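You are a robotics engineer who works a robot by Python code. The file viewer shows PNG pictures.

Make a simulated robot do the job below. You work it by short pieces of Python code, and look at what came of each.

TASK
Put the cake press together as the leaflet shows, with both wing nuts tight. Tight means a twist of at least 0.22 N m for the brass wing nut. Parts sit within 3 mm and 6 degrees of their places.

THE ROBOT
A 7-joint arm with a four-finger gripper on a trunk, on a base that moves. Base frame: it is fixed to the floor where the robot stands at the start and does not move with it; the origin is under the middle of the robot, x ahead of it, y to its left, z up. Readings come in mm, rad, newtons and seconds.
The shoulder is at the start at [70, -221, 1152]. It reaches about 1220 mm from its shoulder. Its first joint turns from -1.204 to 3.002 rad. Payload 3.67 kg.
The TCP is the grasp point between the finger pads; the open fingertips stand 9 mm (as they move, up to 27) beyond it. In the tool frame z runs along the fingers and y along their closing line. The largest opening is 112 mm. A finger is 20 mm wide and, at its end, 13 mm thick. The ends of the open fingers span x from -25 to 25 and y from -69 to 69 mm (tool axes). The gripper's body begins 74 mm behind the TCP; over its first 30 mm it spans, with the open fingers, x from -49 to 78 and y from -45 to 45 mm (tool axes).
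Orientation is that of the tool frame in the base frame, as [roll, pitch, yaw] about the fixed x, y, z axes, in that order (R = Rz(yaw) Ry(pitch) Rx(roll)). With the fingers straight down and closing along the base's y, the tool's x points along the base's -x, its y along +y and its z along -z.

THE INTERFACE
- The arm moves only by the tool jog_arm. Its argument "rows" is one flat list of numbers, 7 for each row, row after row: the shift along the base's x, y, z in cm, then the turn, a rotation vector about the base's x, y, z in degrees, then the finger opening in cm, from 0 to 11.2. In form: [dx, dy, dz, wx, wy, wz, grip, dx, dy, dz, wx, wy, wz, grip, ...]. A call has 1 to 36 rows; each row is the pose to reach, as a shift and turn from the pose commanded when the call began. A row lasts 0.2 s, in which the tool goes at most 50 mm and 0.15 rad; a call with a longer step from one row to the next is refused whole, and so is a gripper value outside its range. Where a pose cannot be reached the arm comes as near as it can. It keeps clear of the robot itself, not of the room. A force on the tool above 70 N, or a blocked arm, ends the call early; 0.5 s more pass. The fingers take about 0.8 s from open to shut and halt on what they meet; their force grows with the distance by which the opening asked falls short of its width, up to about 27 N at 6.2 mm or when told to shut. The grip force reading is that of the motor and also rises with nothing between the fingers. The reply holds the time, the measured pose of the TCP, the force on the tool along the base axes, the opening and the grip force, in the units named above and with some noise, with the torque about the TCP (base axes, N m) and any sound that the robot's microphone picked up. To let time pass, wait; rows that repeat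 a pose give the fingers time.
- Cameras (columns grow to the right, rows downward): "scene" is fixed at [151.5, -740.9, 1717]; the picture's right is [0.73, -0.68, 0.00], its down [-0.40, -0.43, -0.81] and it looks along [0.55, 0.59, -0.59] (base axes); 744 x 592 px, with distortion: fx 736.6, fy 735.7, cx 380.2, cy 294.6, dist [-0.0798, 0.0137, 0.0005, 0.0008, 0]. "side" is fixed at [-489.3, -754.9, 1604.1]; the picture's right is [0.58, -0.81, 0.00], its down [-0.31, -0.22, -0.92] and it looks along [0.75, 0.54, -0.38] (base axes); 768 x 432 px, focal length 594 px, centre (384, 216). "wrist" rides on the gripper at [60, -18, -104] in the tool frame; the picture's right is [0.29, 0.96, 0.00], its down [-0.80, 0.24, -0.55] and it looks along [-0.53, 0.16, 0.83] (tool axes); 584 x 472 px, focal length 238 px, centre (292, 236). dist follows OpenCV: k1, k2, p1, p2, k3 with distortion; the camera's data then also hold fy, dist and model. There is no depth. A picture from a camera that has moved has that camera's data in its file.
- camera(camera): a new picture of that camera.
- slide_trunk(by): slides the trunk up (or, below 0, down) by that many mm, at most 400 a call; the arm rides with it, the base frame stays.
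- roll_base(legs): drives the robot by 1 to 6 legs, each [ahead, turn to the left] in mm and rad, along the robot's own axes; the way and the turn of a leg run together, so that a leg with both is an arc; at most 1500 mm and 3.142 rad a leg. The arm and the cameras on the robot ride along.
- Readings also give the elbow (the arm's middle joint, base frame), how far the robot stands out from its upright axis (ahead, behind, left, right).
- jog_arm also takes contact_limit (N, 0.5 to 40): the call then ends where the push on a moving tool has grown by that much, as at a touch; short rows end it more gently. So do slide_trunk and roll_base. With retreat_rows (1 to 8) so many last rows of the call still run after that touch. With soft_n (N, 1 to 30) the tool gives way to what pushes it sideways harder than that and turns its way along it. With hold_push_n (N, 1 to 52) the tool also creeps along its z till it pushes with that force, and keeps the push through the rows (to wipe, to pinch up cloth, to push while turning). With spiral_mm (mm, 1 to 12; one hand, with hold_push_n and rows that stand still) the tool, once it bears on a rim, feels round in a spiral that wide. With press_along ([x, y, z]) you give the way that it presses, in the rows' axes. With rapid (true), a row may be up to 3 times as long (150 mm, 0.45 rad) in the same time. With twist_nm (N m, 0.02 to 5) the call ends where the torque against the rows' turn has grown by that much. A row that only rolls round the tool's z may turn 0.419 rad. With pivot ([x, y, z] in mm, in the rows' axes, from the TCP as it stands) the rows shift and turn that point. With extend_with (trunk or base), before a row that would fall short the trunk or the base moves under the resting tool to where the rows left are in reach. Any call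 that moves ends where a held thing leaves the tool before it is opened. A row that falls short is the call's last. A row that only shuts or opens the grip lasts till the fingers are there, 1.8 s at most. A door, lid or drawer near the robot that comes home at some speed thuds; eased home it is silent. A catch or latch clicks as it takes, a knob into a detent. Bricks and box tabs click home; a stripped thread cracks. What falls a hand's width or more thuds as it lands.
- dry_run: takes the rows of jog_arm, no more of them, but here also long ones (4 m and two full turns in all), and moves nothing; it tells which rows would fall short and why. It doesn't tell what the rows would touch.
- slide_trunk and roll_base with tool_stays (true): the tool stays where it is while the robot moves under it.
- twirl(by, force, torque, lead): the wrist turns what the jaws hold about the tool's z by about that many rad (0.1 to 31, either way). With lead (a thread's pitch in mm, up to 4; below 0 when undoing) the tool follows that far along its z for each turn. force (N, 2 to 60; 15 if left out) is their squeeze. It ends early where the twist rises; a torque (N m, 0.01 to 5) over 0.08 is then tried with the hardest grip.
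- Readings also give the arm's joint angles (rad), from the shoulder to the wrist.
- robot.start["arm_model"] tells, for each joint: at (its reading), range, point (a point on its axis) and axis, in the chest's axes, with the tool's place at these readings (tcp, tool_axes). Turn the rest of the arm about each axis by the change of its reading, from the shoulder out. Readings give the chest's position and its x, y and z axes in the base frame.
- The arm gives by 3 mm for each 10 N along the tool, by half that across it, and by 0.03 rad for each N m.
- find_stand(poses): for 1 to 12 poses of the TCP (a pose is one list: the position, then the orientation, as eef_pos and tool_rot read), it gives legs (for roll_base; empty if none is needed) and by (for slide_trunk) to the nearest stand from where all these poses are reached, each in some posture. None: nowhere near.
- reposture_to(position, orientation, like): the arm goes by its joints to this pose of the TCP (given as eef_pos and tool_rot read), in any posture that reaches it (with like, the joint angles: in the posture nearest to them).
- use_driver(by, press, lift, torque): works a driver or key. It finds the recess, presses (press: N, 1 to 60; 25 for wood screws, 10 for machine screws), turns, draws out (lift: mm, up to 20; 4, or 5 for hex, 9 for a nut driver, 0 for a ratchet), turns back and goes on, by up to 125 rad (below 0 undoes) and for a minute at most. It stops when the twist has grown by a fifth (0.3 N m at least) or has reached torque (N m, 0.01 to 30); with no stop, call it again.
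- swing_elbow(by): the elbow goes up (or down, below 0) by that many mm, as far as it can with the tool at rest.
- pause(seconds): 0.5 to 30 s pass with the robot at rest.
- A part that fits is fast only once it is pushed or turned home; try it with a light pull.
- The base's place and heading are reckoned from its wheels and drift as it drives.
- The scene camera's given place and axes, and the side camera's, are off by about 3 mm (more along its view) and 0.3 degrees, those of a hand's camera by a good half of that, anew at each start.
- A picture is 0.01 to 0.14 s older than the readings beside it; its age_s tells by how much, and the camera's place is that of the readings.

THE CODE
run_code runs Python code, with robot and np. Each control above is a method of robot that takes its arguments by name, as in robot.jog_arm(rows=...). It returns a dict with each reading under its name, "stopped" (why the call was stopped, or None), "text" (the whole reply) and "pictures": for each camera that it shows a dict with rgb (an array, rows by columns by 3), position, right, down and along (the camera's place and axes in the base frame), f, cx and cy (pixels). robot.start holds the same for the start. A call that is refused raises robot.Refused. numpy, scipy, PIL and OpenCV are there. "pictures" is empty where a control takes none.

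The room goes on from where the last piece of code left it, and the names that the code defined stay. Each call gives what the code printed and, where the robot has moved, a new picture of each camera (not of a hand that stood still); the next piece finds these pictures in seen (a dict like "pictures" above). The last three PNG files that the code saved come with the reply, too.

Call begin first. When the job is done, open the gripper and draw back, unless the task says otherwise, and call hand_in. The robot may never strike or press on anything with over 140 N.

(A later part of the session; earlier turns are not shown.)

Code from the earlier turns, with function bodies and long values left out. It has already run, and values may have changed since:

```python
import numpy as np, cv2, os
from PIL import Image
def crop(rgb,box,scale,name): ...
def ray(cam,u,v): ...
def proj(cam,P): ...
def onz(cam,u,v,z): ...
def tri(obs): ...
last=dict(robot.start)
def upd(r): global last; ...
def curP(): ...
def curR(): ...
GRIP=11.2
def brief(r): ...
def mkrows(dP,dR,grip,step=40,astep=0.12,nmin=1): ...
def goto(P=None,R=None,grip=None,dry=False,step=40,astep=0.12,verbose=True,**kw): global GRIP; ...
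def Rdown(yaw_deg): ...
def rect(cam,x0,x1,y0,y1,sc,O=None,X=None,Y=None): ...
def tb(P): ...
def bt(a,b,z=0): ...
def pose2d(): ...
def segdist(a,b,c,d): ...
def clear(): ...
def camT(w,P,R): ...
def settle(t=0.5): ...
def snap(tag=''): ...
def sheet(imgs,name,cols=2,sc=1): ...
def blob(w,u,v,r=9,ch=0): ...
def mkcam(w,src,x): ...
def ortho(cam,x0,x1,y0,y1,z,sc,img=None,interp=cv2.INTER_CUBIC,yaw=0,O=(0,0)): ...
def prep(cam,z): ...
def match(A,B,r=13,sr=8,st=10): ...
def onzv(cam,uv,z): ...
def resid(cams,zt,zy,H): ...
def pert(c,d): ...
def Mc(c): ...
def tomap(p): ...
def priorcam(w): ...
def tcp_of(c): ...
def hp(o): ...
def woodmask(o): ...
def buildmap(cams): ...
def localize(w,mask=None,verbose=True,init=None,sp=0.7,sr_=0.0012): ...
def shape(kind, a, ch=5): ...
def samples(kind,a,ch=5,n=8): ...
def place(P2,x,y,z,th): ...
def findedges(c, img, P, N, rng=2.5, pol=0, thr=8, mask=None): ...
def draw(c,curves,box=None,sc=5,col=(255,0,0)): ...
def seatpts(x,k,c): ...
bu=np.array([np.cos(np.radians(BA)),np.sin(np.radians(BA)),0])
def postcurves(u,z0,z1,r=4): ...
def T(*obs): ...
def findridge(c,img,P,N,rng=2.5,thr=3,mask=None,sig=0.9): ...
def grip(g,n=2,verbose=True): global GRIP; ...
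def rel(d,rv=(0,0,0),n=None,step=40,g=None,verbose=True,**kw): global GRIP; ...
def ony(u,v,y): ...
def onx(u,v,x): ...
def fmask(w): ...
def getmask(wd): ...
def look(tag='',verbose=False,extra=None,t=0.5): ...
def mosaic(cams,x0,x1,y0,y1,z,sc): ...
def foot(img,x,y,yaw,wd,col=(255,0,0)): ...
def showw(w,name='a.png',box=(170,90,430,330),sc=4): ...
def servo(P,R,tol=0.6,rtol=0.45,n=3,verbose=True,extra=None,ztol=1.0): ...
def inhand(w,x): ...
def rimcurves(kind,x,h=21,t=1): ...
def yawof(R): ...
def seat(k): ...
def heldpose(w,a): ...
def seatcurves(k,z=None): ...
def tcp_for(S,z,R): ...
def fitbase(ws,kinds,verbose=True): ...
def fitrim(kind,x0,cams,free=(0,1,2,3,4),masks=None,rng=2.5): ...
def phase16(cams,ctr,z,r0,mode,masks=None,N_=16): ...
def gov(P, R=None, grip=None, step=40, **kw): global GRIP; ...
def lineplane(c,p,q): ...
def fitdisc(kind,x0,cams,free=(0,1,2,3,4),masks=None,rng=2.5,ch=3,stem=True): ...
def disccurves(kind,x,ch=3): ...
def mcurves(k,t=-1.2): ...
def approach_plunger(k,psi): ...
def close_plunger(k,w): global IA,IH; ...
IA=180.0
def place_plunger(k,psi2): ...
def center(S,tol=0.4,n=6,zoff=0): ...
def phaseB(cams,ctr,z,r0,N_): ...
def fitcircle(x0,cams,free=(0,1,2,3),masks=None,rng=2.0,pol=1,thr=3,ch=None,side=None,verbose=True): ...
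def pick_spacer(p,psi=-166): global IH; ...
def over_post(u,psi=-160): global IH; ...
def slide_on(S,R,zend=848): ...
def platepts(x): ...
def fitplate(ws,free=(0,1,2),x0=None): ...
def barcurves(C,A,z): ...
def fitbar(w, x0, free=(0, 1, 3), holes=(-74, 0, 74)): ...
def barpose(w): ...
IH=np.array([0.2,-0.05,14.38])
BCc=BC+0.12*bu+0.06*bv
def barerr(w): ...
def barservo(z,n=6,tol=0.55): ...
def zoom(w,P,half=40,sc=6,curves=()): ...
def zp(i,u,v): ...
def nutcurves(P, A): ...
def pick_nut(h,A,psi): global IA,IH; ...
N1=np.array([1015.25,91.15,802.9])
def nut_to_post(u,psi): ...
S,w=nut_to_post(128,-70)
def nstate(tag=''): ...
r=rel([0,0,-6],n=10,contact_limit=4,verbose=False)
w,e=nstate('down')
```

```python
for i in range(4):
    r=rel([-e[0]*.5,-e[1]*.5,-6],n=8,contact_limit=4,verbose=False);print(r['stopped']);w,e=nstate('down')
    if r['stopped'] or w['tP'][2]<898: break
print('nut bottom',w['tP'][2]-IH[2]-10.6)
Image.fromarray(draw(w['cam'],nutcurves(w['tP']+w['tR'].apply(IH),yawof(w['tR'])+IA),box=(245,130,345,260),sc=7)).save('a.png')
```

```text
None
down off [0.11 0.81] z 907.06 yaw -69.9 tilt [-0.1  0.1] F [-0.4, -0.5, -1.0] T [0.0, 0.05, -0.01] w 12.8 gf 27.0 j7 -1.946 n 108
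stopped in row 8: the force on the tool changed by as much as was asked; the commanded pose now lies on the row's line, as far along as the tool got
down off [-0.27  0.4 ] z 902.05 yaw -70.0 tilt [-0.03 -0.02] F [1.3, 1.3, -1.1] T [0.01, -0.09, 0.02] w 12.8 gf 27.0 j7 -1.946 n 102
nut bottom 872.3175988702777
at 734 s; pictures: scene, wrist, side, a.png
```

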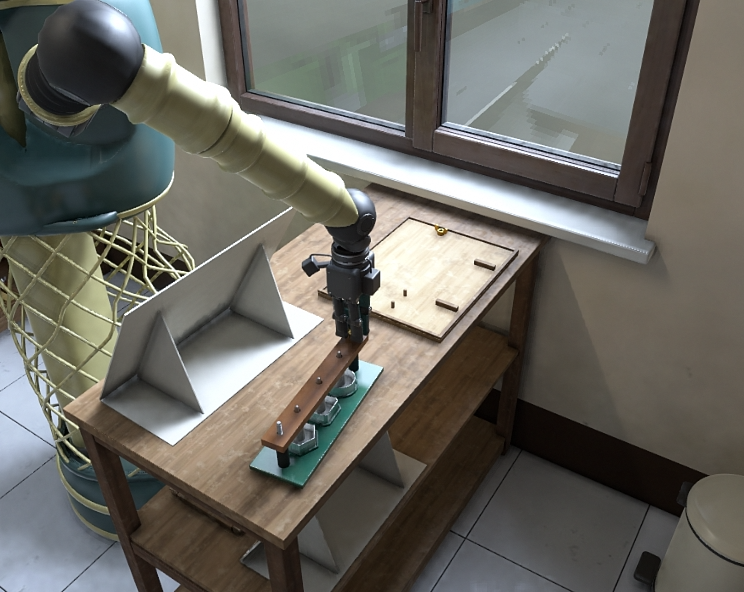

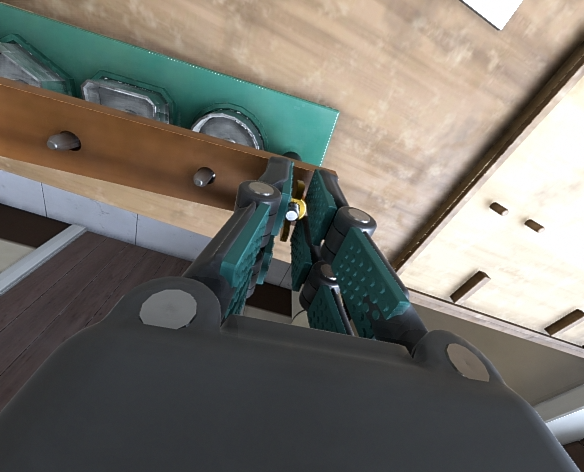

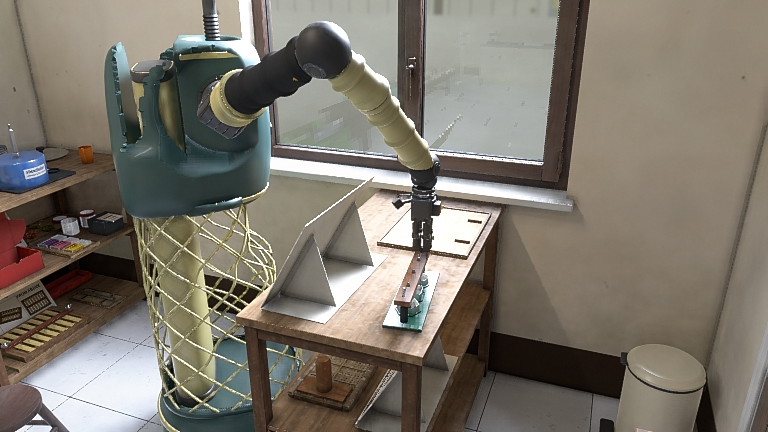

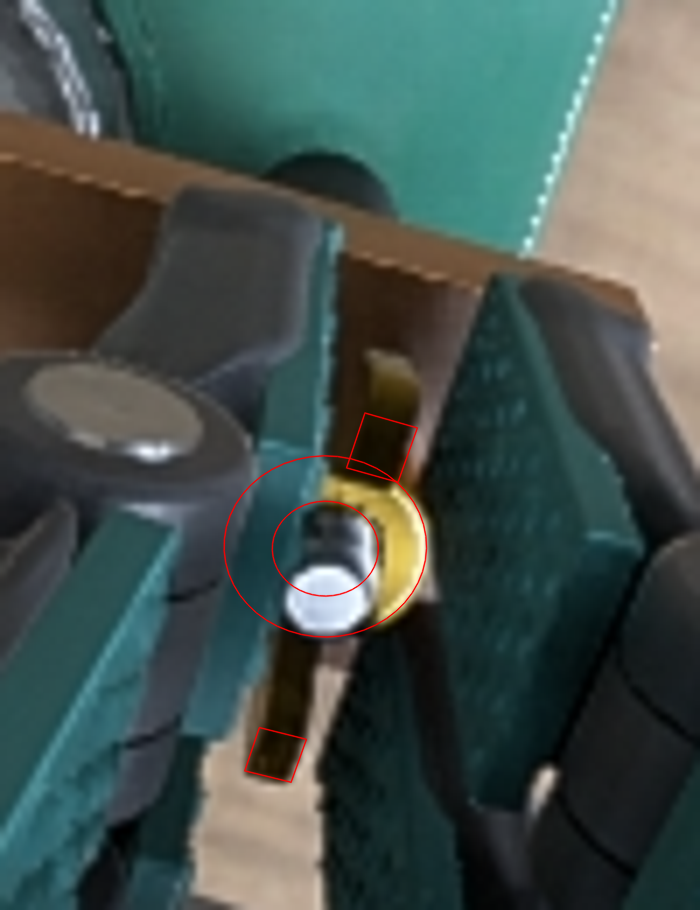

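```python
r=rel([-e[0]*.8,-e[1]*.8,-3],n=6,contact_limit=5,verbose=False);print(r['stopped'],r['ft_force']);w,e=nstate('down')
print('nut bottom',w['tP'][2]-IH[2]-10.6);print(last['text'])
```

```text
stopped in row 6: the force on the tool changed by as much as was asked; the commanded pose now lies on the row's line, as far along as the tool got [1.2, 1.5, 1.2]
down off [-0.23  0.4 ] z 902.11 yaw -70.0 tilt [-0.03  0.05] F [0.2, 1.9, 1.8] T [0.06, -0.04, 0.02] w 12.8 gf 27.2 j7 -1.948 n 106
nut bottom 872.3713796016065
time_s: 736.0
eef_pos: [795.0, 58.6, 901.4]
tool_rot: [3.141, 0.002, 1.921]
ft_force: [0.2, 1.9, 1.8]
mean force: [0.77, 1.99, 1.46]
torque: [0.06, -0.04, 0.02]
grip_width: 12.8
gripper_force: 27.2
joint angles: [2.463, 0.988, 0.093, 2.077, 1.712, 0.792, -1.948]
elbow: [449.1, 104.6, 1453.2]
trunk travel left (down, up): [-702.0, 138.0]
robot x, y, heading: [661.2, 781.4, -0.71]
stands out: [641.0, 280.0, 300.0, 752.0]
chest position: [662.8, 780.9, 1254.1]
chest axes: [[0.7583, -0.652, -0.0001], [0.652, 0.7583, 0.0005], [-0.0002, -0.0004, 1.0]]
at 736 s; pictures: scene, wrist, side
```

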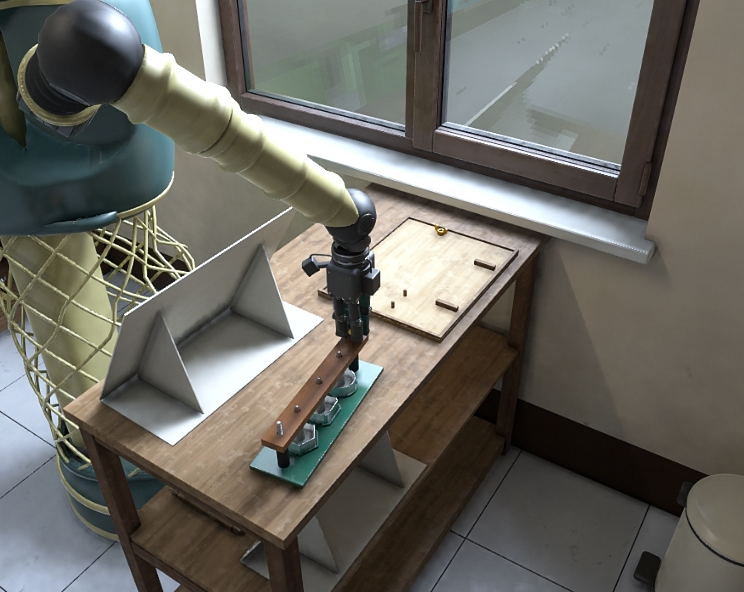

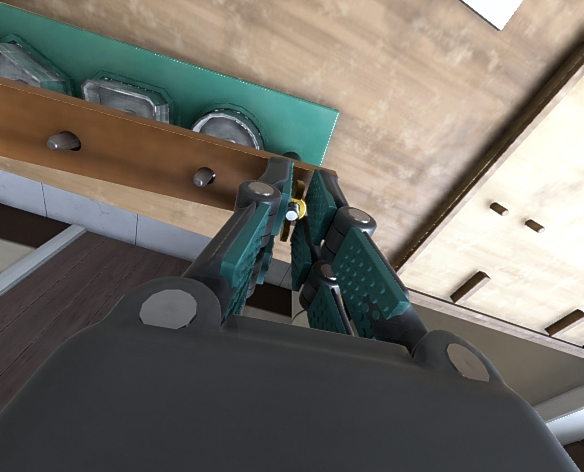

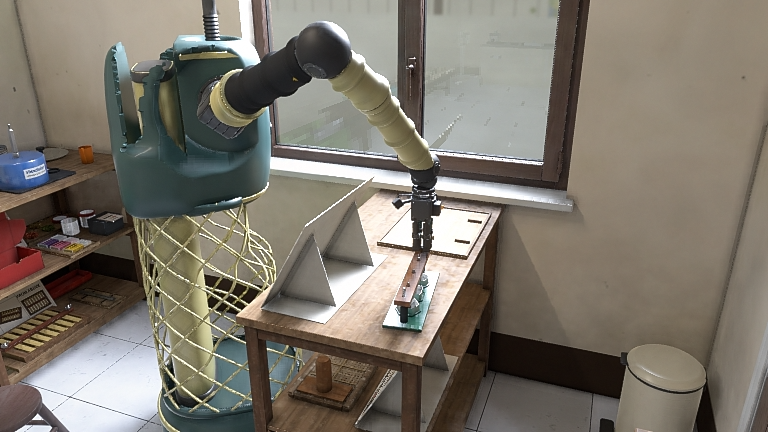

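```python
def turn(deg,step=6,dz=0,dxy=(0,0),**kw):
    n=int(np.ceil(abs(deg)/step));rows=[]
    for i in range(1,n+1):
        a=i/n;rows+=[dxy[0]*min(1,3*a)/10,dxy[1]*min(1,3*a)/10,dz*a/10,0,0,deg*a,GRIP]
    r=upd(robot.jog_arm(rows=[float(v) for v in rows],**kw));print('turn',deg,'->',r['stopped'],'F',r['ft_force'],'T',r['torque'],[l for l in r['text'].split('\n') if 'sound' in l.lower() or 'heard' in l.lower()])
    return r
r=turn(-90,hold_push_n=3,twist_nm=0.15);print(r['text'])
w,e=nstate('90')
Image.fromarray(draw(w['cam'],nutcurves(w['tP']+w['tR'].apply(IH),yawof(w['tR'])+IA),box=(245,130,345,260),sc=7)).save('a.png')
```

```text
turn -90 -> None F [1.9, 1.8, 1.4] T [-0.03, -0.04, 0.01] []
time_s: 739.5
eef_pos: [794.9, 58.5, 901.1]
tool_rot: [-3.141, -0.002, 0.35]
ft_force: [1.9, 1.8, 1.4]
torque: [-0.03, -0.04, 0.01]
grip_width: 12.8
gripper_force: 27.0
joint angles: [2.473, 0.869, 0.003, 2.079, 1.805, 0.663, -0.414]
elbow: [493.3, 113.5, 1495.2]
joints allow a turn about the tool's z of: [4.189, -2.618]
trunk travel left (down, up): [-702.0, 138.0]
robot x, y, heading: [661.2, 781.4, -0.71]
stands out: [641.0, 280.0, 300.0, 715.0]
chest position: [662.8, 781.0, 1254.1]
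chest axes: [[0.7583, -0.652, -0.0001], [0.652, 0.7583, 0.0004], [-0.0002, -0.0004, 1.0]]
90 off [0.04 0.32] z 901.72 yaw -160.0 tilt [ 0.06 -0.22] F [1.0, 1.9, 1.4] T [0.02, 0.03, 0.02] w 12.8 gf 27.0 j7 -0.412 n 256
at 740 s; pictures: scene, wrist, side, a.png
```

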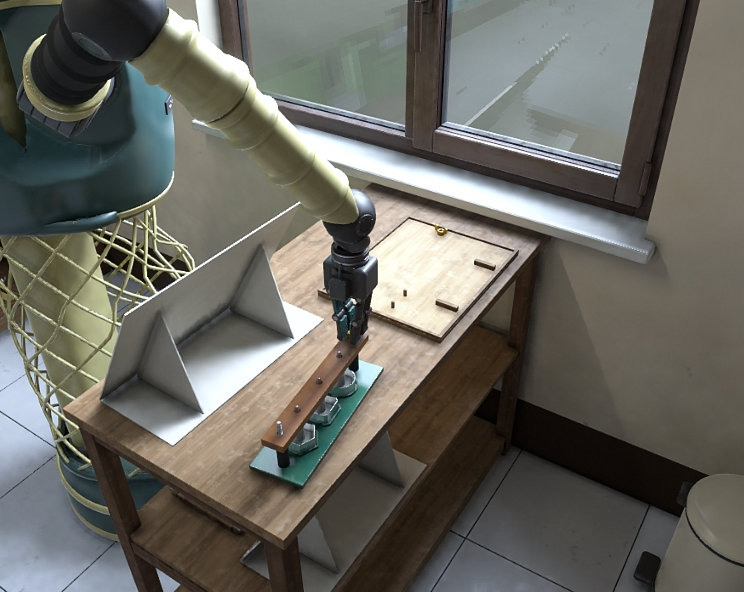

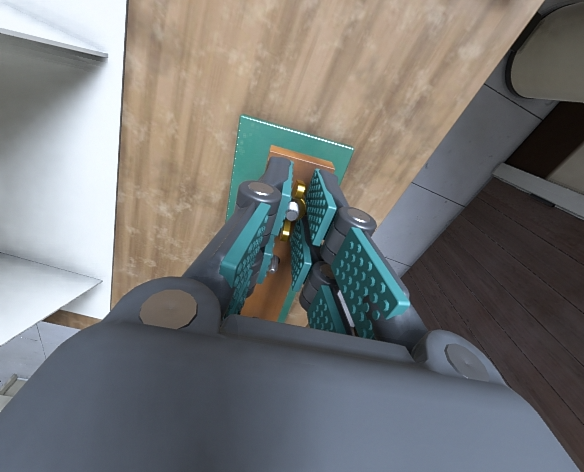

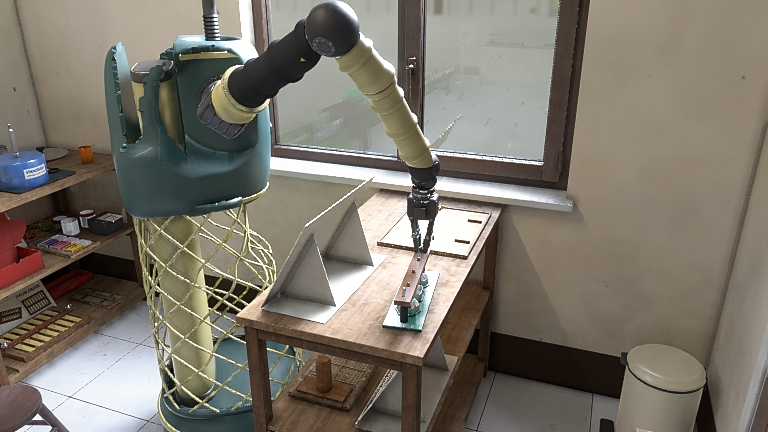

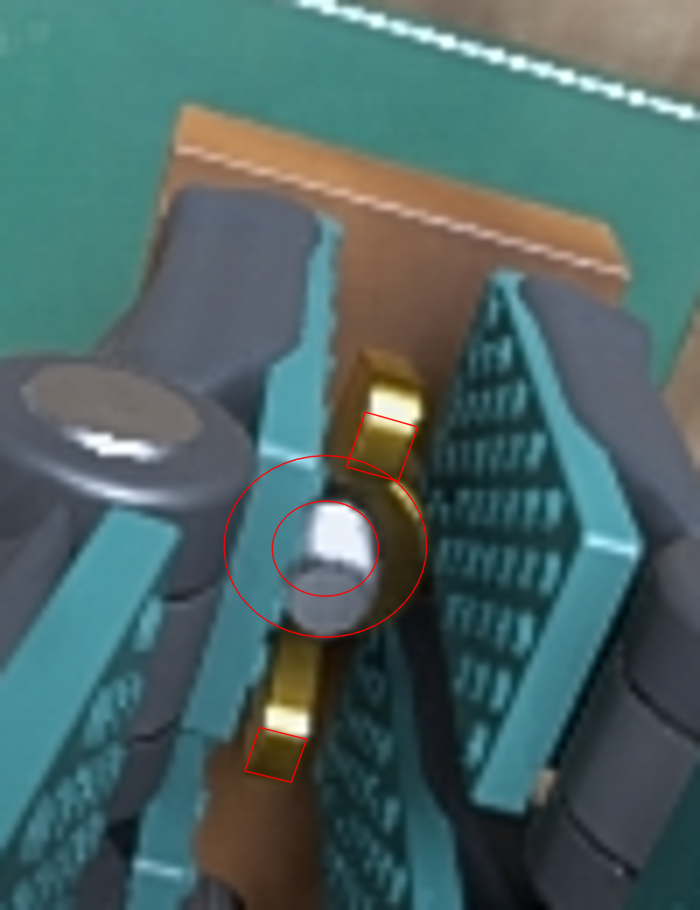

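```python
r=turn(-90,hold_push_n=3,twist_nm=0.15,dxy=(0.4,0.5));w,e=nstate('180')
r=turn(-90,hold_push_n=3,twist_nm=0.15);w,e=nstate('270')
z0=w['tP'][2]
r=rel([0,0,2.0],n=4,verbose=False);w,e=nstate('pull');print(last['text'])
r=rel([0,0,-1.2],n=2,verbose=False);w,e=nstate('back')
Image.fromarray(draw(w['cam'],nutcurves(w['tP']+w['tR'].apply(IH),yawof(w['tR'])+IA),box=(245,130,345,260),sc=7)).save('a.png')
```

```text
turn -90 -> None F [-1.8, -1.0, 4.6] T [0.0, 0.05, 0.02] []
180 off [0.1 0.1] z 901.42 yaw 110.0 tilt [-0.26 -0.17] F [-2.5, -0.8, 4.0] T [0.01, 0.09, 0.01] w 12.8 gf 26.7 j7 1.002 n 216
turn -90 -> None F [-1.4, -1.1, 3.9] T [-0.03, 0.03, 0.02] []
270 off [-0.02 -0.02] z 901.0 yaw 19.9 tilt [-0.25  0.21] F [-1.7, -0.8, 3.9] T [-0.01, 0.02, 0.01] w 12.8 gf 27.0 j7 2.051 n 114
pull off [-0.27 -0.14] z 901.15 yaw 20.0 tilt [-0.16  0.06] F [-0.9, 0.9, -0.9] T [-0.07, 0.05, -0.01] w 12.8 gf 26.6 j7 2.159 n 115
time_s: 749.2
eef_pos: [795.4, 57.4, 900.5]
tool_rot: [-3.141, -0.002, -2.792]
ft_force: [-0.9, 0.9, -0.9]
mean force: [-0.22, 0.0, -1.0]
torque: [-0.07, 0.05, -0.01]
grip_width: 12.8
gripper_force: 26.6
joint angles: [2.403, 0.445, -0.244, 2.079, 2.564, 0.276, 2.159]
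elbow: [677.8, 169.8, 1574.5]
trunk travel left (down, up): [-702.0, 138.0]
robot x, y, heading: [661.2, 781.4, -0.71]
stands out: [625.0, 280.0, 300.0, 548.0]
chest position: [664.8, 781.5, 1254.4]
chest axes: [[0.7582, -0.652, -0.0002], [0.652, 0.7582, 0.0008], [-0.0004, -0.0007, 1.0]]
back off [-0.31 -0.12] z 901.17 yaw 20.1 tilt [-0.12  0.1 ] F [-0.5, 0.3, 0.6] T [-0.01, 0.08, 0.04] w 12.8 gf 26.6 j7 2.25 n 116
at 751 s; pictures: scene, wrist, side, a.png
```

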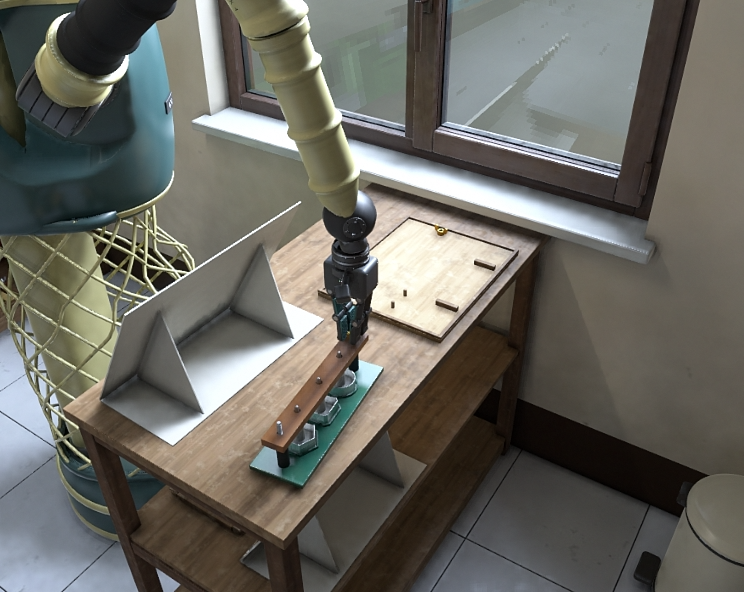

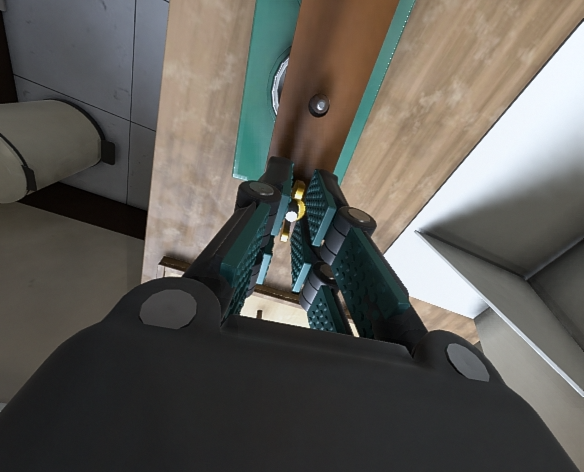

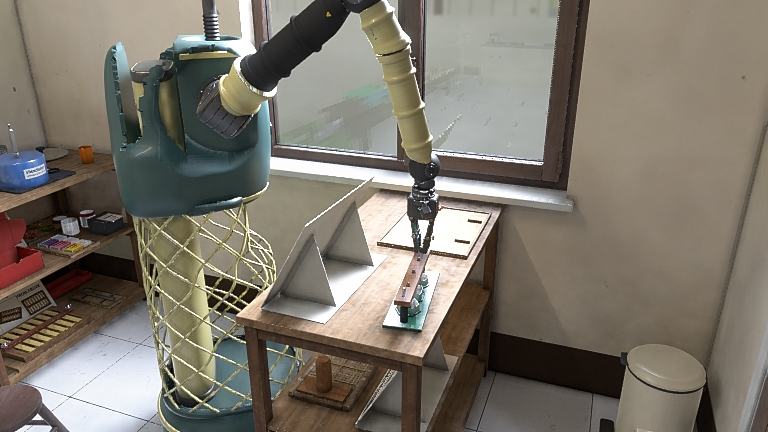

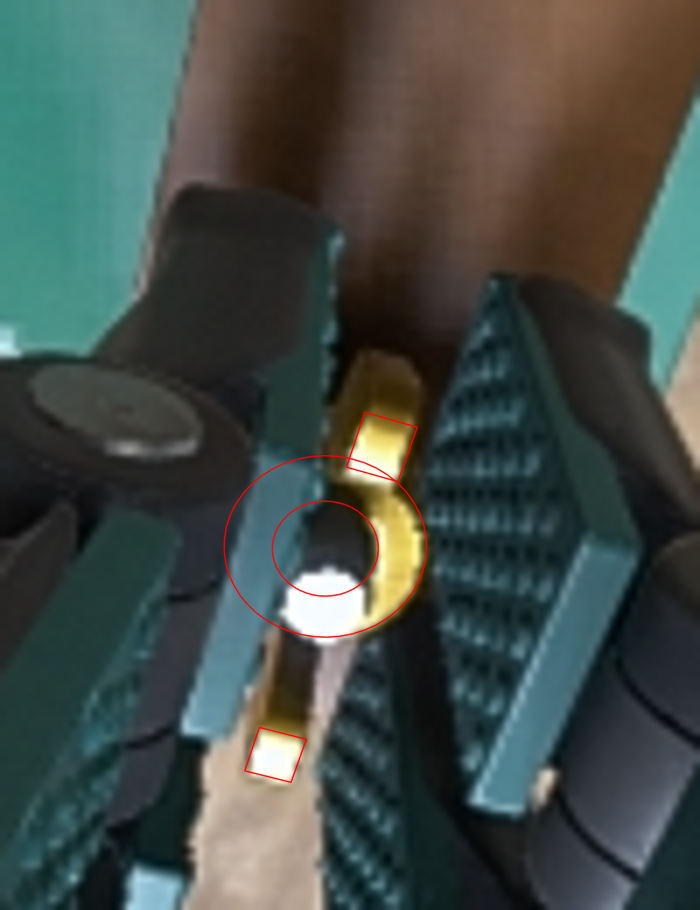

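```python
def regrip(back=180,dz=0.0,g=0.8,wide=4.8):
    global IH
    w=look();z=w['tP'][2]+dz;yaw=yawof(w['tR'])
    grip(2.2,1,False);grip(wide,2,False)
    if back:
        n=int(np.ceil(back/8));rows=[]
        for i in range(1,n+1): rows+=[0,0,0.1*min(1,i/2),0,0,back*i/n,wide]
        r=upd(robot.jog_arm(rows=[float(v) for v in rows],twist_nm=0.1));assert r['stopped'] is None,r['stopped']
    R=Rdown(yaw+back)
    w=servo([S[0],S[1],z],R,n=4,tol=0.6,ztol=0.7,rtol=0.7,verbose=False)
    im=draw(w['cam'],nutcurves([S[0],S[1],z-19.1],yaw),box=(245,140,345,260),sc=5)
    grip(2.0,1,False);grip(1.4,1,False);grip(g,2,False)
    return im
ims=[regrip()]
w,e=nstate('regrip')
ims.append(draw(w['cam'],nutcurves(w['tP']+w['tR'].apply(IH),yawof(w['tR'])+IA),box=(245,140,345,260),sc=5))
r=turn(-90,hold_push_n=2,twist_nm=0.12);w,e=nstate('360')
ims.append(regrip());w,e=nstate('regrip')
r=turn(-180,hold_push_n=2,twist_nm=0.12);w,e=nstate('540')
ims.append(draw(w['cam'],nutcurves(w['tP']+w['tR'].apply(IH),yawof(w['tR'])+IA),box=(245,140,345,260),sc=5))
sheet(ims,'a.png',2)
```

```text
regrip off [-0.16  0.19] z 900.33 yaw -159.9 tilt [ 0.35 -0.04] F [1.3, 2.3, -0.5] T [0.0, 0.01, 0.0] w 13.2 gf 15.9 j7 -0.393 n 257
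turn -90 -> None F [2.1, 2.4, 3.7] T [0.02, -0.02, 0.05] []
360 off [0.06 0.19] z 899.95 yaw 110.1 tilt [ 0.02 -0.27] F [1.6, 1.8, 2.9] T [0.0, 0.0, 0.03] w 13.2 gf 16.4 j7 1.117 n 216
regrip off [-0.33  0.39] z 899.76 yaw -69.9 tilt [ 0.16 -0.13] F [-1.8, -0.5, 0.0] T [0.0, 0.04, 0.0] w 12.7 gf 16.0 j7 -1.939 n 104
turn -180 -> None F [-1.7, -2.7, 4.7] T [-0.05, 0.02, 0.02] []
540 off [ 0.16 -0.03] z 899.09 yaw 110.2 tilt [-0.2  -0.05] F [0.8, 1.4, 1.1] T [0.02, -0.01, 0.0] w 12.7 gf 16.2 j7 1.143 n 217
at 787 s; pictures: scene, wrist, side, a.png
```

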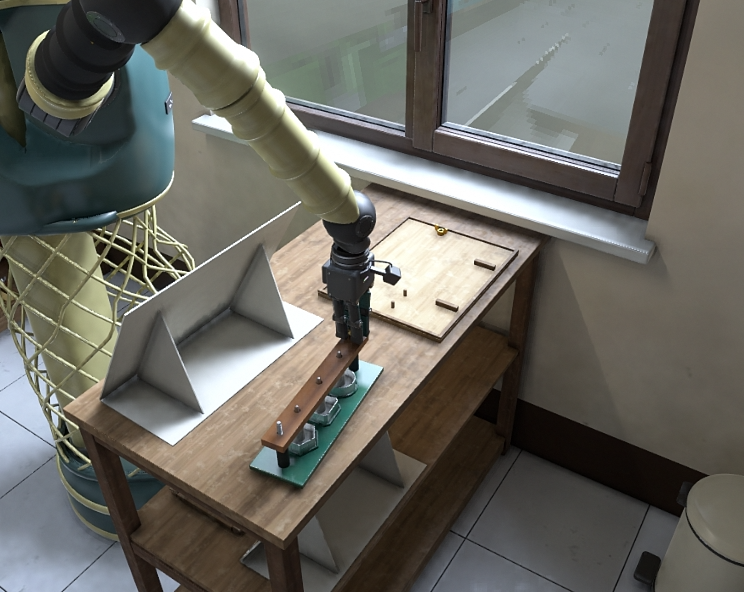

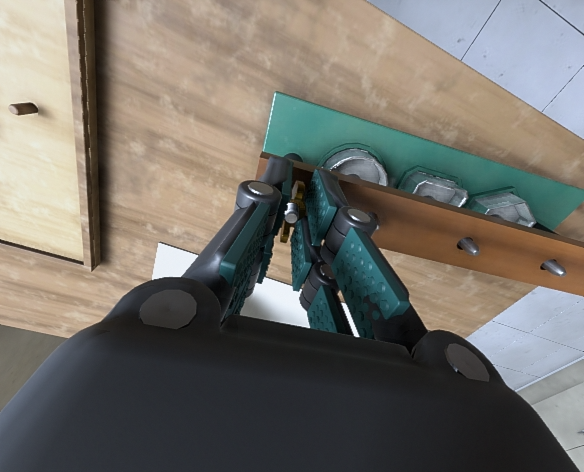

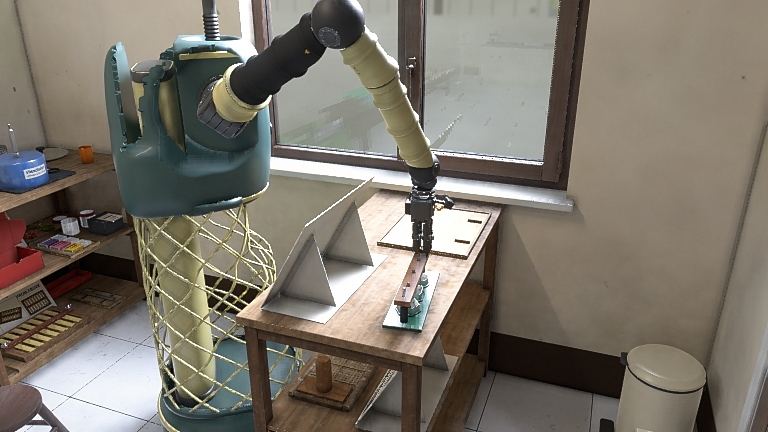

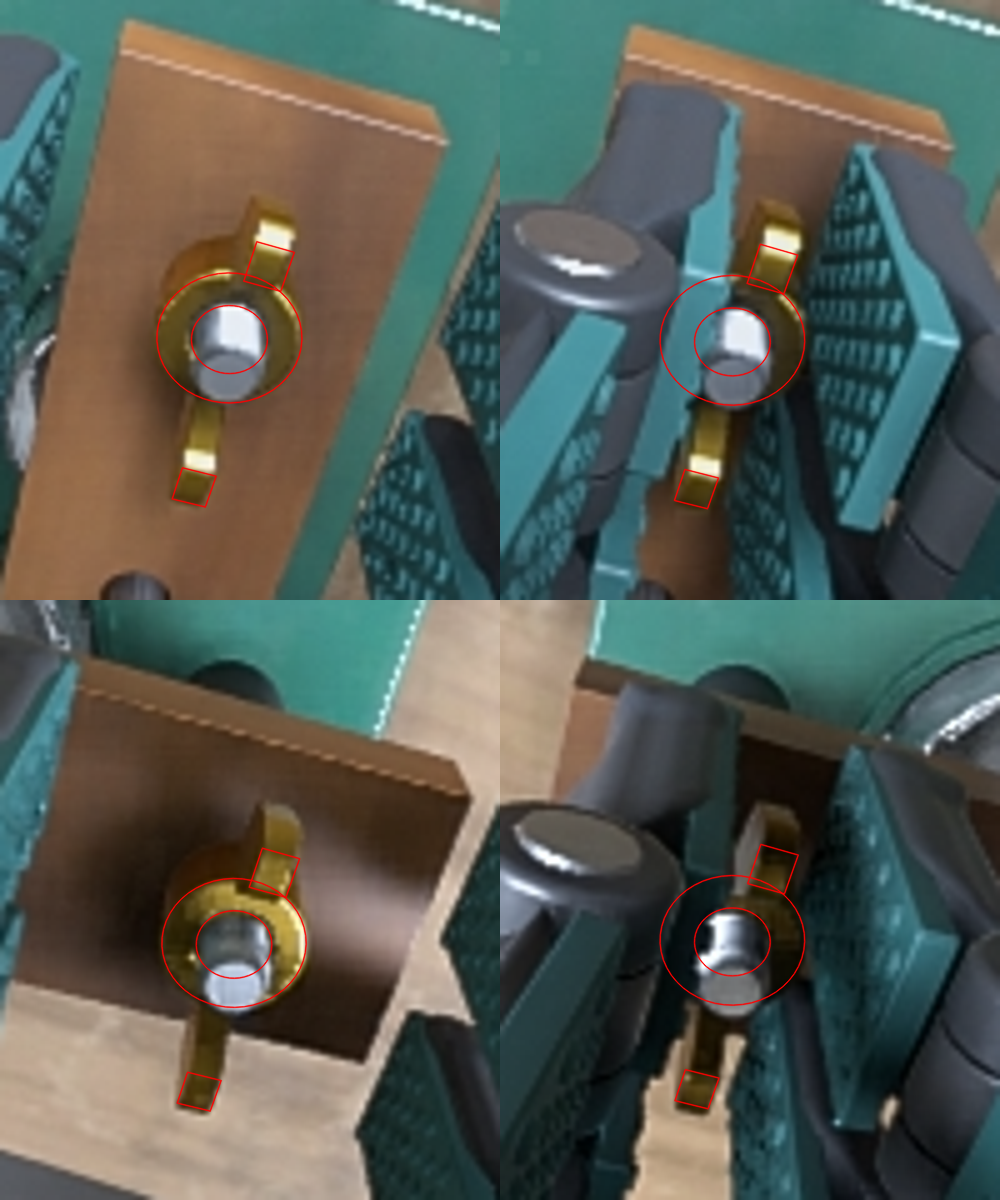

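```python
def regrip(z,back=180,g=0.8,wide=4.8):
    w=look();yaw=yawof(w['tR'])
    grip(2.2,1,False);grip(wide,2,False)
    if back:
        n=int(np.ceil(back/8));rows=[]
        for i in range(1,n+1): rows+=[0,0,0.1*min(1,i/2),0,0,back*i/n,wide]
        r=upd(robot.jog_arm(rows=[float(v) for v in rows],twist_nm=0.1));assert r['stopped'] is None,r['stopped']
    R=Rdown(yaw+back)
    w=servo([S[0],S[1],z],R,n=4,tol=0.6,ztol=0.7,rtol=0.7,verbose=False)
    im=draw(w['cam'],nutcurves([S[0],S[1],z-19.5],yaw),box=(245,140,345,260),sc=4)
    grip(2.0,1,False);grip(1.4,1,False);grip(g,2,False)
    return im
HUB=881.0;TOT=540
def strokes(n):
    global HUB,TOT,w
    ims=[]
    for i in range(n):
        ims.append(regrip(max(HUB,877.5)+19.5));w0,e=nstate('regrip')
        r=turn(-180,step=5,hold_push_n=2,twist_nm=0.11);w,e=nstate('turned')
        d=(yawof(w0['tR'])-yawof(w['tR']))%360;TOT+=d;HUB-=0.67*d/180
        print('   total',round(TOT),'hub est',round(HUB,2),'sank',(w0['tP'][2]-w['tP'][2]).round(2))
        if r['stopped']: break
    sheet(ims,'a.png',3);return r
r=strokes(6)
```

```text
regrip off [-0.12 -0.06] z 901.04 yaw -70.0 tilt [0.14 0.12] F [-2.0, 0.9, -0.2] T [-0.02, 0.01, 0.06] w 13.1 gf 15.9 j7 -1.936 n 104
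turn -180 -> None F [1.0, 1.9, 0.2] T [0.02, -0.01, 0.02] []
turned off [0.11 0.13] z 900.42 yaw 110.2 tilt [ 0.1 -0.2] F [0.8, 2.8, 1.8] T [0.01, -0.01, 0.01] w 12.7 gf 16.2 j7 1.145 n 215
   total 720 hub est 880.33 sank 0.61
regrip off [-0.23  0.28] z 899.28 yaw -69.7 tilt [0.21 0.03] F [1.6, 2.2, -0.3] T [0.0, -0.03, 0.0] w 12.9 gf 15.9 j7 -1.939 n 105
turn -180 -> None F [0.4, 2.6, 2.8] T [-0.01, -0.06, 0.06] []
turned off [ 0.18 -0.07] z 898.66 yaw 110.3 tilt [-0.1  -0.23] F [1.5, 2.0, 2.0] T [0.02, -0.02, -0.05] w 12.9 gf 15.3 j7 1.164 n 216
   total 900 hub est 879.66 sank 0.62
regrip off [-0.04 -0.14] z 898.9 yaw -69.8 tilt [0.14 0.05] F [0.8, 2.5, 0.5] T [0.05, -0.01, -0.01] w 13.1 gf 16.2 j7 -1.936 n 99
turn -180 -> None F [0.4, 2.8, 4.7] T [0.06, 0.04, 0.04] []
turned off [0.12 0.08] z 898.15 yaw 110.1 tilt [0.16 0.01] F [-0.7, 2.5, 4.7] T [0.06, 0.02, 0.05] w 12.7 gf 15.8 j7 1.164 n 216
   total 1080 hub est 878.99 sank 0.76
regrip off [-0.08 -0.05] z 899.0 yaw -69.8 tilt [0.38 0.02] F [-1.5, -0.9, 1.2] T [0.01, 0.08, 0.03] w 13.1 gf 15.6 j7 -1.941 n 100
turn -180 -> None F [1.8, 2.4, 0.7] T [0.03, -0.05, 0.03] []
turned off [0.1  0.09] z 898.28 yaw 110.2 tilt [ 0.13 -0.07] F [1.3, 2.5, 0.2] T [0.08, -0.06, -0.05] w 12.6 gf 15.7 j7 1.166 n 214
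   total 1260 hub est 878.32 sank 0.72
regrip off [-0.06 -0.08] z 898.14 yaw -69.8 tilt [-0.  -0.1] F [1.0, 2.0, -0.6] T [0.07, -0.07, -0.02] w 13.2 gf 16.3 j7 -1.932 n 100
turn -180 -> stopped in row 36: the torque grew by the amount asked; the commanded pose is now the measured one F [0.5, 1.0, 1.2] T [0.0, -0.06, 0.07] []
turned off [ 0.21 -0.16] z 897.06 yaw 110.9 tilt [ 0.19 -0.03] F [-0.1, -0.7, 0.8] T [-0.01, -0.02, 0.03] w 13.2 gf 16.3 j7 1.161 n 215
   total 1439 hub est 877.65 sank 1.08
at 895 s; pictures: scene, wrist, side, a.png
```

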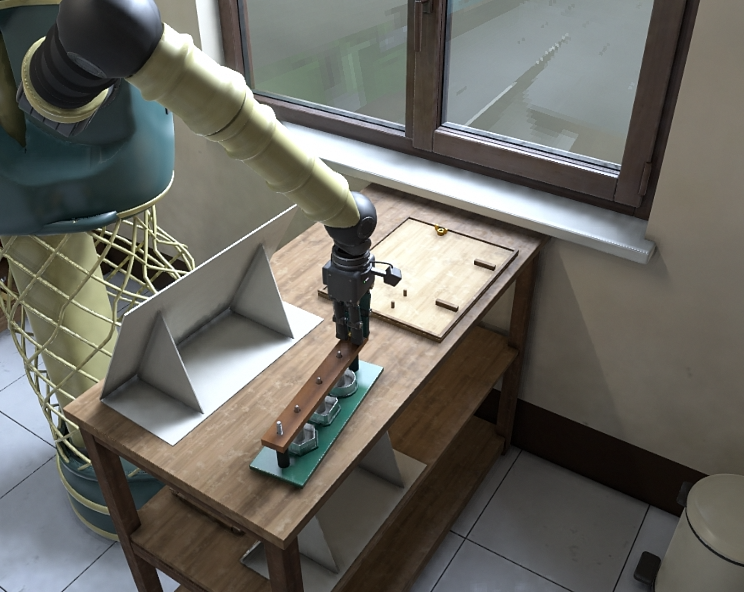

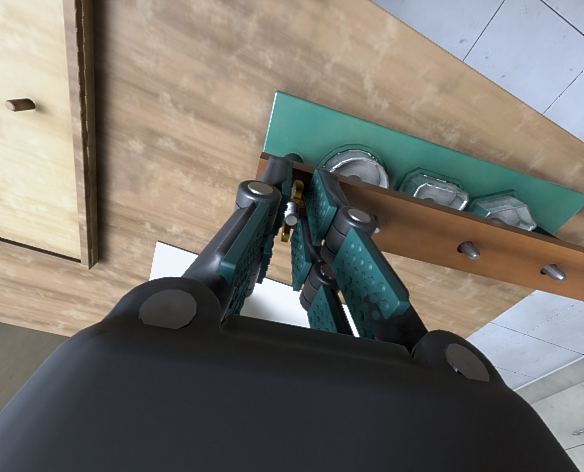

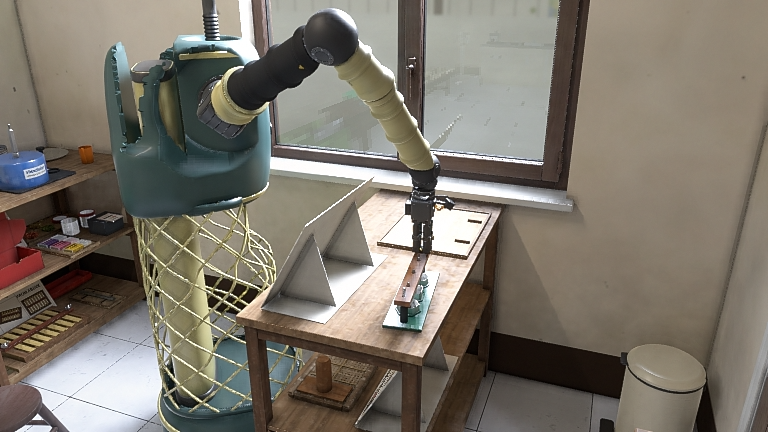

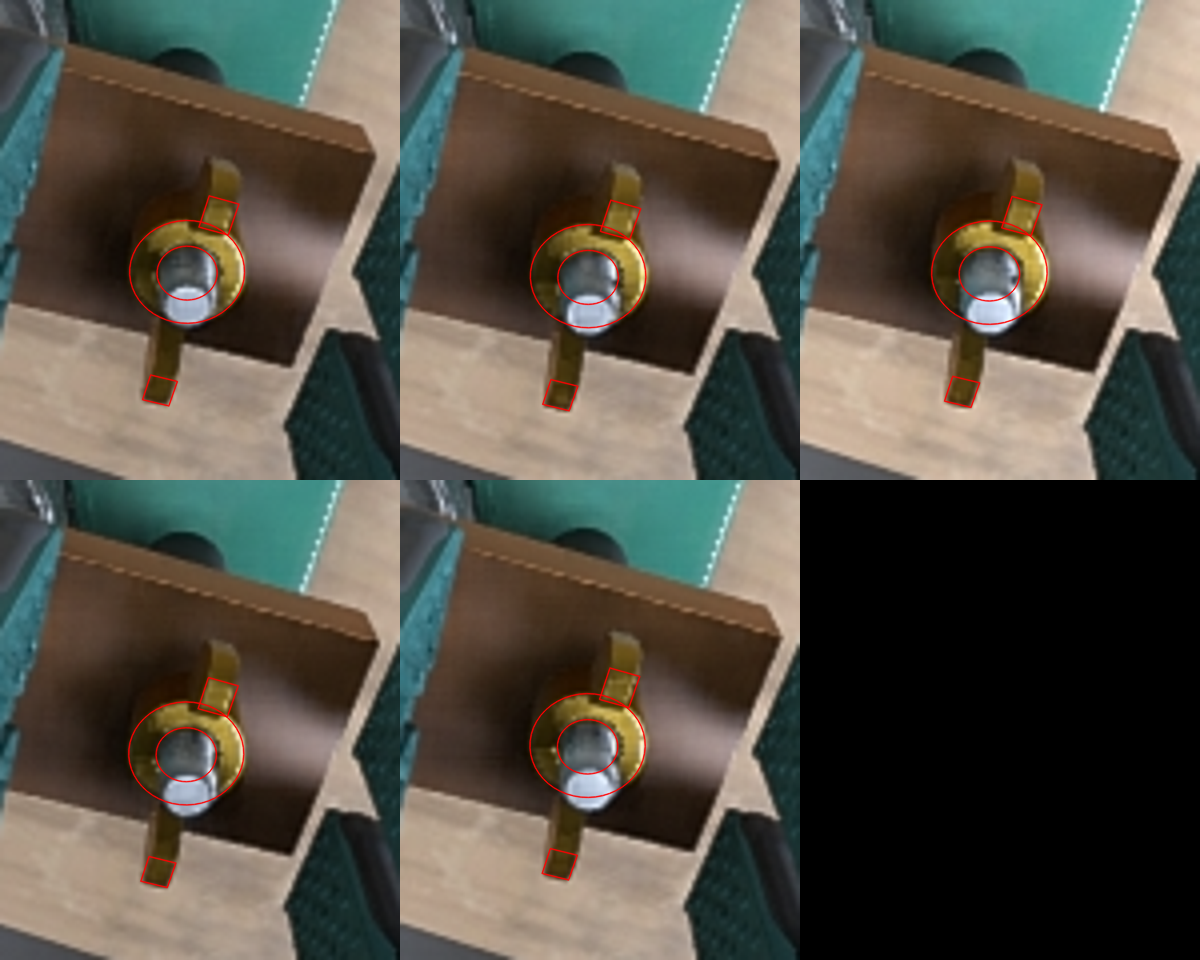

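```python
def meanT(n=6):
    T_=[];F_=[]
    for i in range(n):
        r=settle(0.5);T_.append(r['torque']);F_.append(r['ft_force'])
    return np.mean(T_,0),np.mean(F_,0)
def tighten(target=0.30,step=4,nmax=20):
    log=[]
    for i in range(nmax):
        r=upd(robot.jog_arm(rows=[0,0,0,0,0,-step/2,GRIP,0,0,0,0,0,-float(step),GRIP]))
        T_,F_=meanT(5);yaw=yawof(curR())
        extra=[l for l in r['text'].split('\n') if ':' not in l or 'sound' in l.lower()]
        print('yaw',yaw.round(1),'T',T_.round(3),'F',F_.round(1),'w',last['grip_width'],'gf',last['gripper_force'],'j7',last['joint angles'][6],extra)
        log.append((yaw,T_[2]))
        if T_[2]>=target or last['joint angles'][6]>2.6: break
    return log
grip(0.5,2);print(meanT())
log=tighten(0.20,4,14)
w,e=nstate('snug')
Image.fromarray(draw(w['cam'],nutcurves(w['tP']+w['tR'].apply(IH),yawof(w['tR'])+IA),box=(245,130,345,260),sc=7)).save('a.png')
```

```text
t 895.2 pos [794.6, 57.7, 895.7] rot [-3.14, 0.005, -1.203] F [-0.4, 2.1, 0.8] T [-0.01, -0.01, 0.08] w 13.2 gf 26.5 stop None
(array([ 0.025, -0.012,  0.078]), array([0.333, 1.917, 1.183]))
yaw 107.0 T [ 0.026 -0.042  0.054] F [1.  2.  1.1] w 12.6 gf 26.9 j7 1.218 []
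yaw 103.1 T [ 0.022 -0.024  0.074] F [0.7 2.8 1.2] w 12.6 gf 27.0 j7 1.281 []
yaw 99.0 T [ 0.054 -0.054  0.072] F [0.  2.2 3.6] w 12.6 gf 26.8 j7 1.354 []
yaw 95.1 T [ 0.016 -0.048  0.056] F [1.4 2.4 0.8] w 12.6 gf 26.5 j7 1.419 []
yaw 91.1 T [-0.018 -0.01   0.042] F [-1.8 -0.2  0.2] w 12.6 gf 26.8 j7 1.496 []
yaw 86.9 T [-0.042  0.004  0.07 ] F [-2.4  0.   0.1] w 12.6 gf 26.3 j7 1.564 []
yaw 83.1 T [0.008 0.03  0.066] F [-2.5  3.6  1. ] w 12.6 gf 27.1 j7 1.625 []
yaw 79.2 T [0.022 0.04  0.074] F [-4.4  1.4  1.2] w 12.6 gf 26.9 j7 1.684 []
yaw 74.9 T [-0.004  0.03   0.076] F [-4.5  1.2  0.1] w 12.6 gf 26.9 j7 1.758 []
yaw 71.1 T [0.    0.058 0.062] F [-3.7  1.2 -0.2] w 12.6 gf 26.6 j7 1.82 []
yaw 67.2 T [-0.044  0.008  0.078] F [-0.7 -0.1  0.4] w 12.6 gf 26.5 j7 1.881 []
yaw 62.9 T [-0.05   0.008  0.082] F [-2.3 -1.2  1.5] w 12.6 gf 26.5 j7 1.955 []
yaw 59.2 T [-0.032  0.002  0.05 ] F [-2.   0.   0.4] w 12.6 gf 26.6 j7 2.016 []
yaw 55.0 T [ 0.    -0.034  0.064] F [1.4 2.2 0.8] w 12.6 gf 26.9 j7 2.08 []
snug off [-0.01 -0.24] z 896.85 yaw 55.0 tilt [ 0.14 -0.42] F [1.4, 1.9, 0.6] T [-0.01, -0.06, 0.11] w 12.6 gf 27.1 j7 2.08 n 153
at 944 s; pictures: scene, wrist, side, a.png
```

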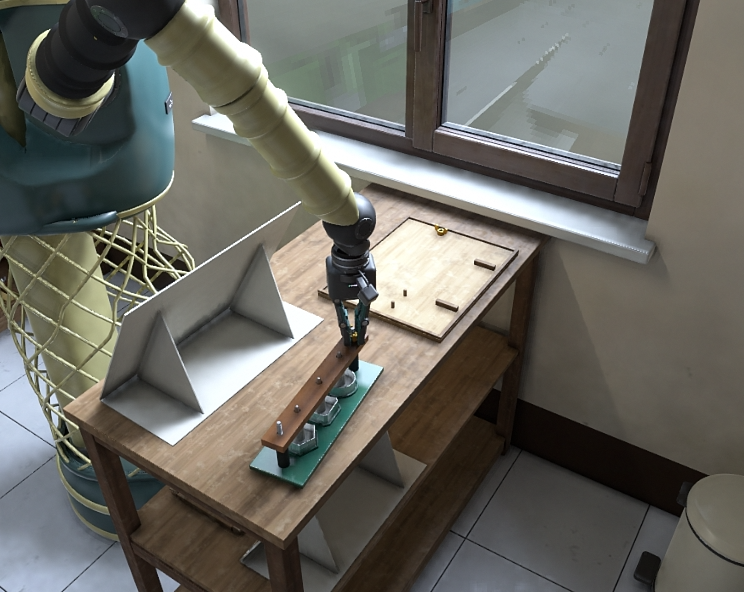

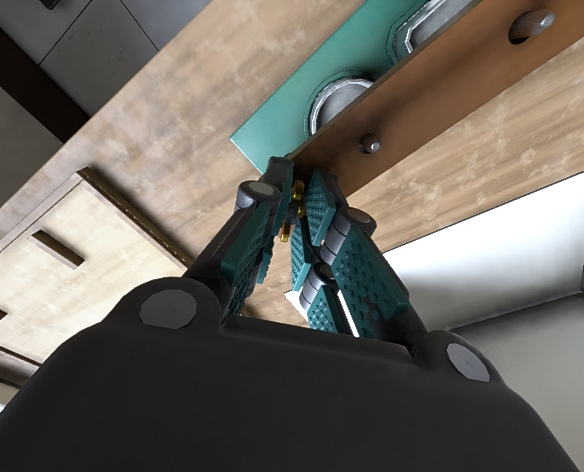

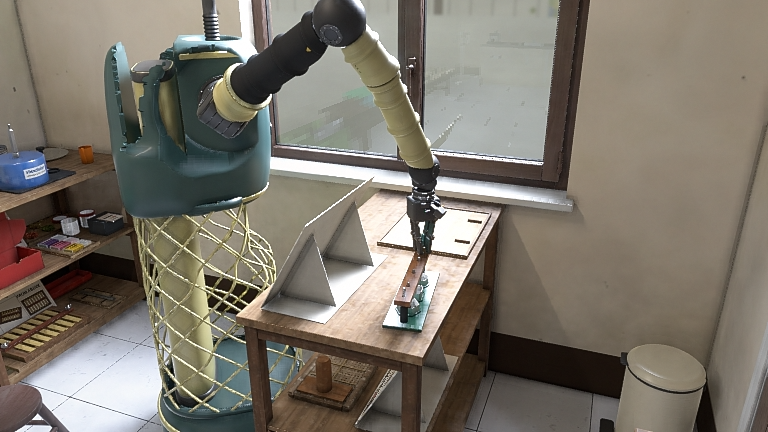

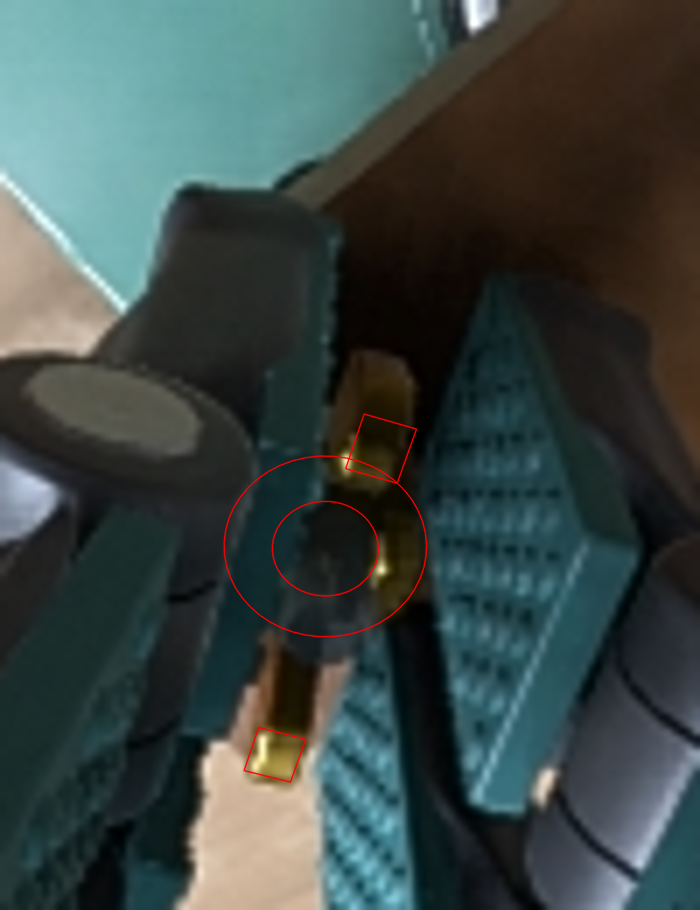

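```python
fitplate([w]);TOT+=56;HUB=877.45
im=regrip(HUB+19.8,back=180,g=0.7)
w0,e=nstate('regrip');fitplate([w0])
r=turn(-120,step=3.4,hold_push_n=2,twist_nm=0.15);w,e=nstate('turned');print(meanT());TOT+=(yawof(w0['tR'])-yawof(w['tR']))%360;print(TOT)
ims=[im,draw(w['cam'],nutcurves(w['tP']+w['tR'].apply(IH),yawof(w['tR'])+IA),box=(245,140,345,260),sc=4)];sheet(ims,'a.png',2,1.5)
```

```text
plate [675.01   10.839  21.348 794.297 154.743  49.528] med 0.04 19
regrip off [0.13 0.35] z 897.72 yaw -125.0 tilt [0.06 0.11] F [0.8, 3.1, -0.1] T [0.02, -0.01, 0.05] w 12.7 gf 20.2 j7 -0.97 n 290
plate [674.644  10.999  21.393 794.297 154.743  49.528] med 0.06 37
turn -120 -> stopped in row 8: the torque grew by the amount asked; the commanded pose is now the measured one F [-1.1, -0.3, 0.9] T [-0.03, 0.01, -0.13] []
turned off [0.15 0.22] z 897.46 yaw -144.5 tilt [0.32 0.3 ] F [-1.9, -1.3, 2.6] T [0.04, 0.03, -0.05] w 12.1 gf 17.9 j7 -0.637 n 305
(array([-0.027,  0.025, -0.035]), array([-1.9  , -1.033,  1.633]))
1514.690636899679
at 960 s; pictures: scene, wrist, side, a.png
```

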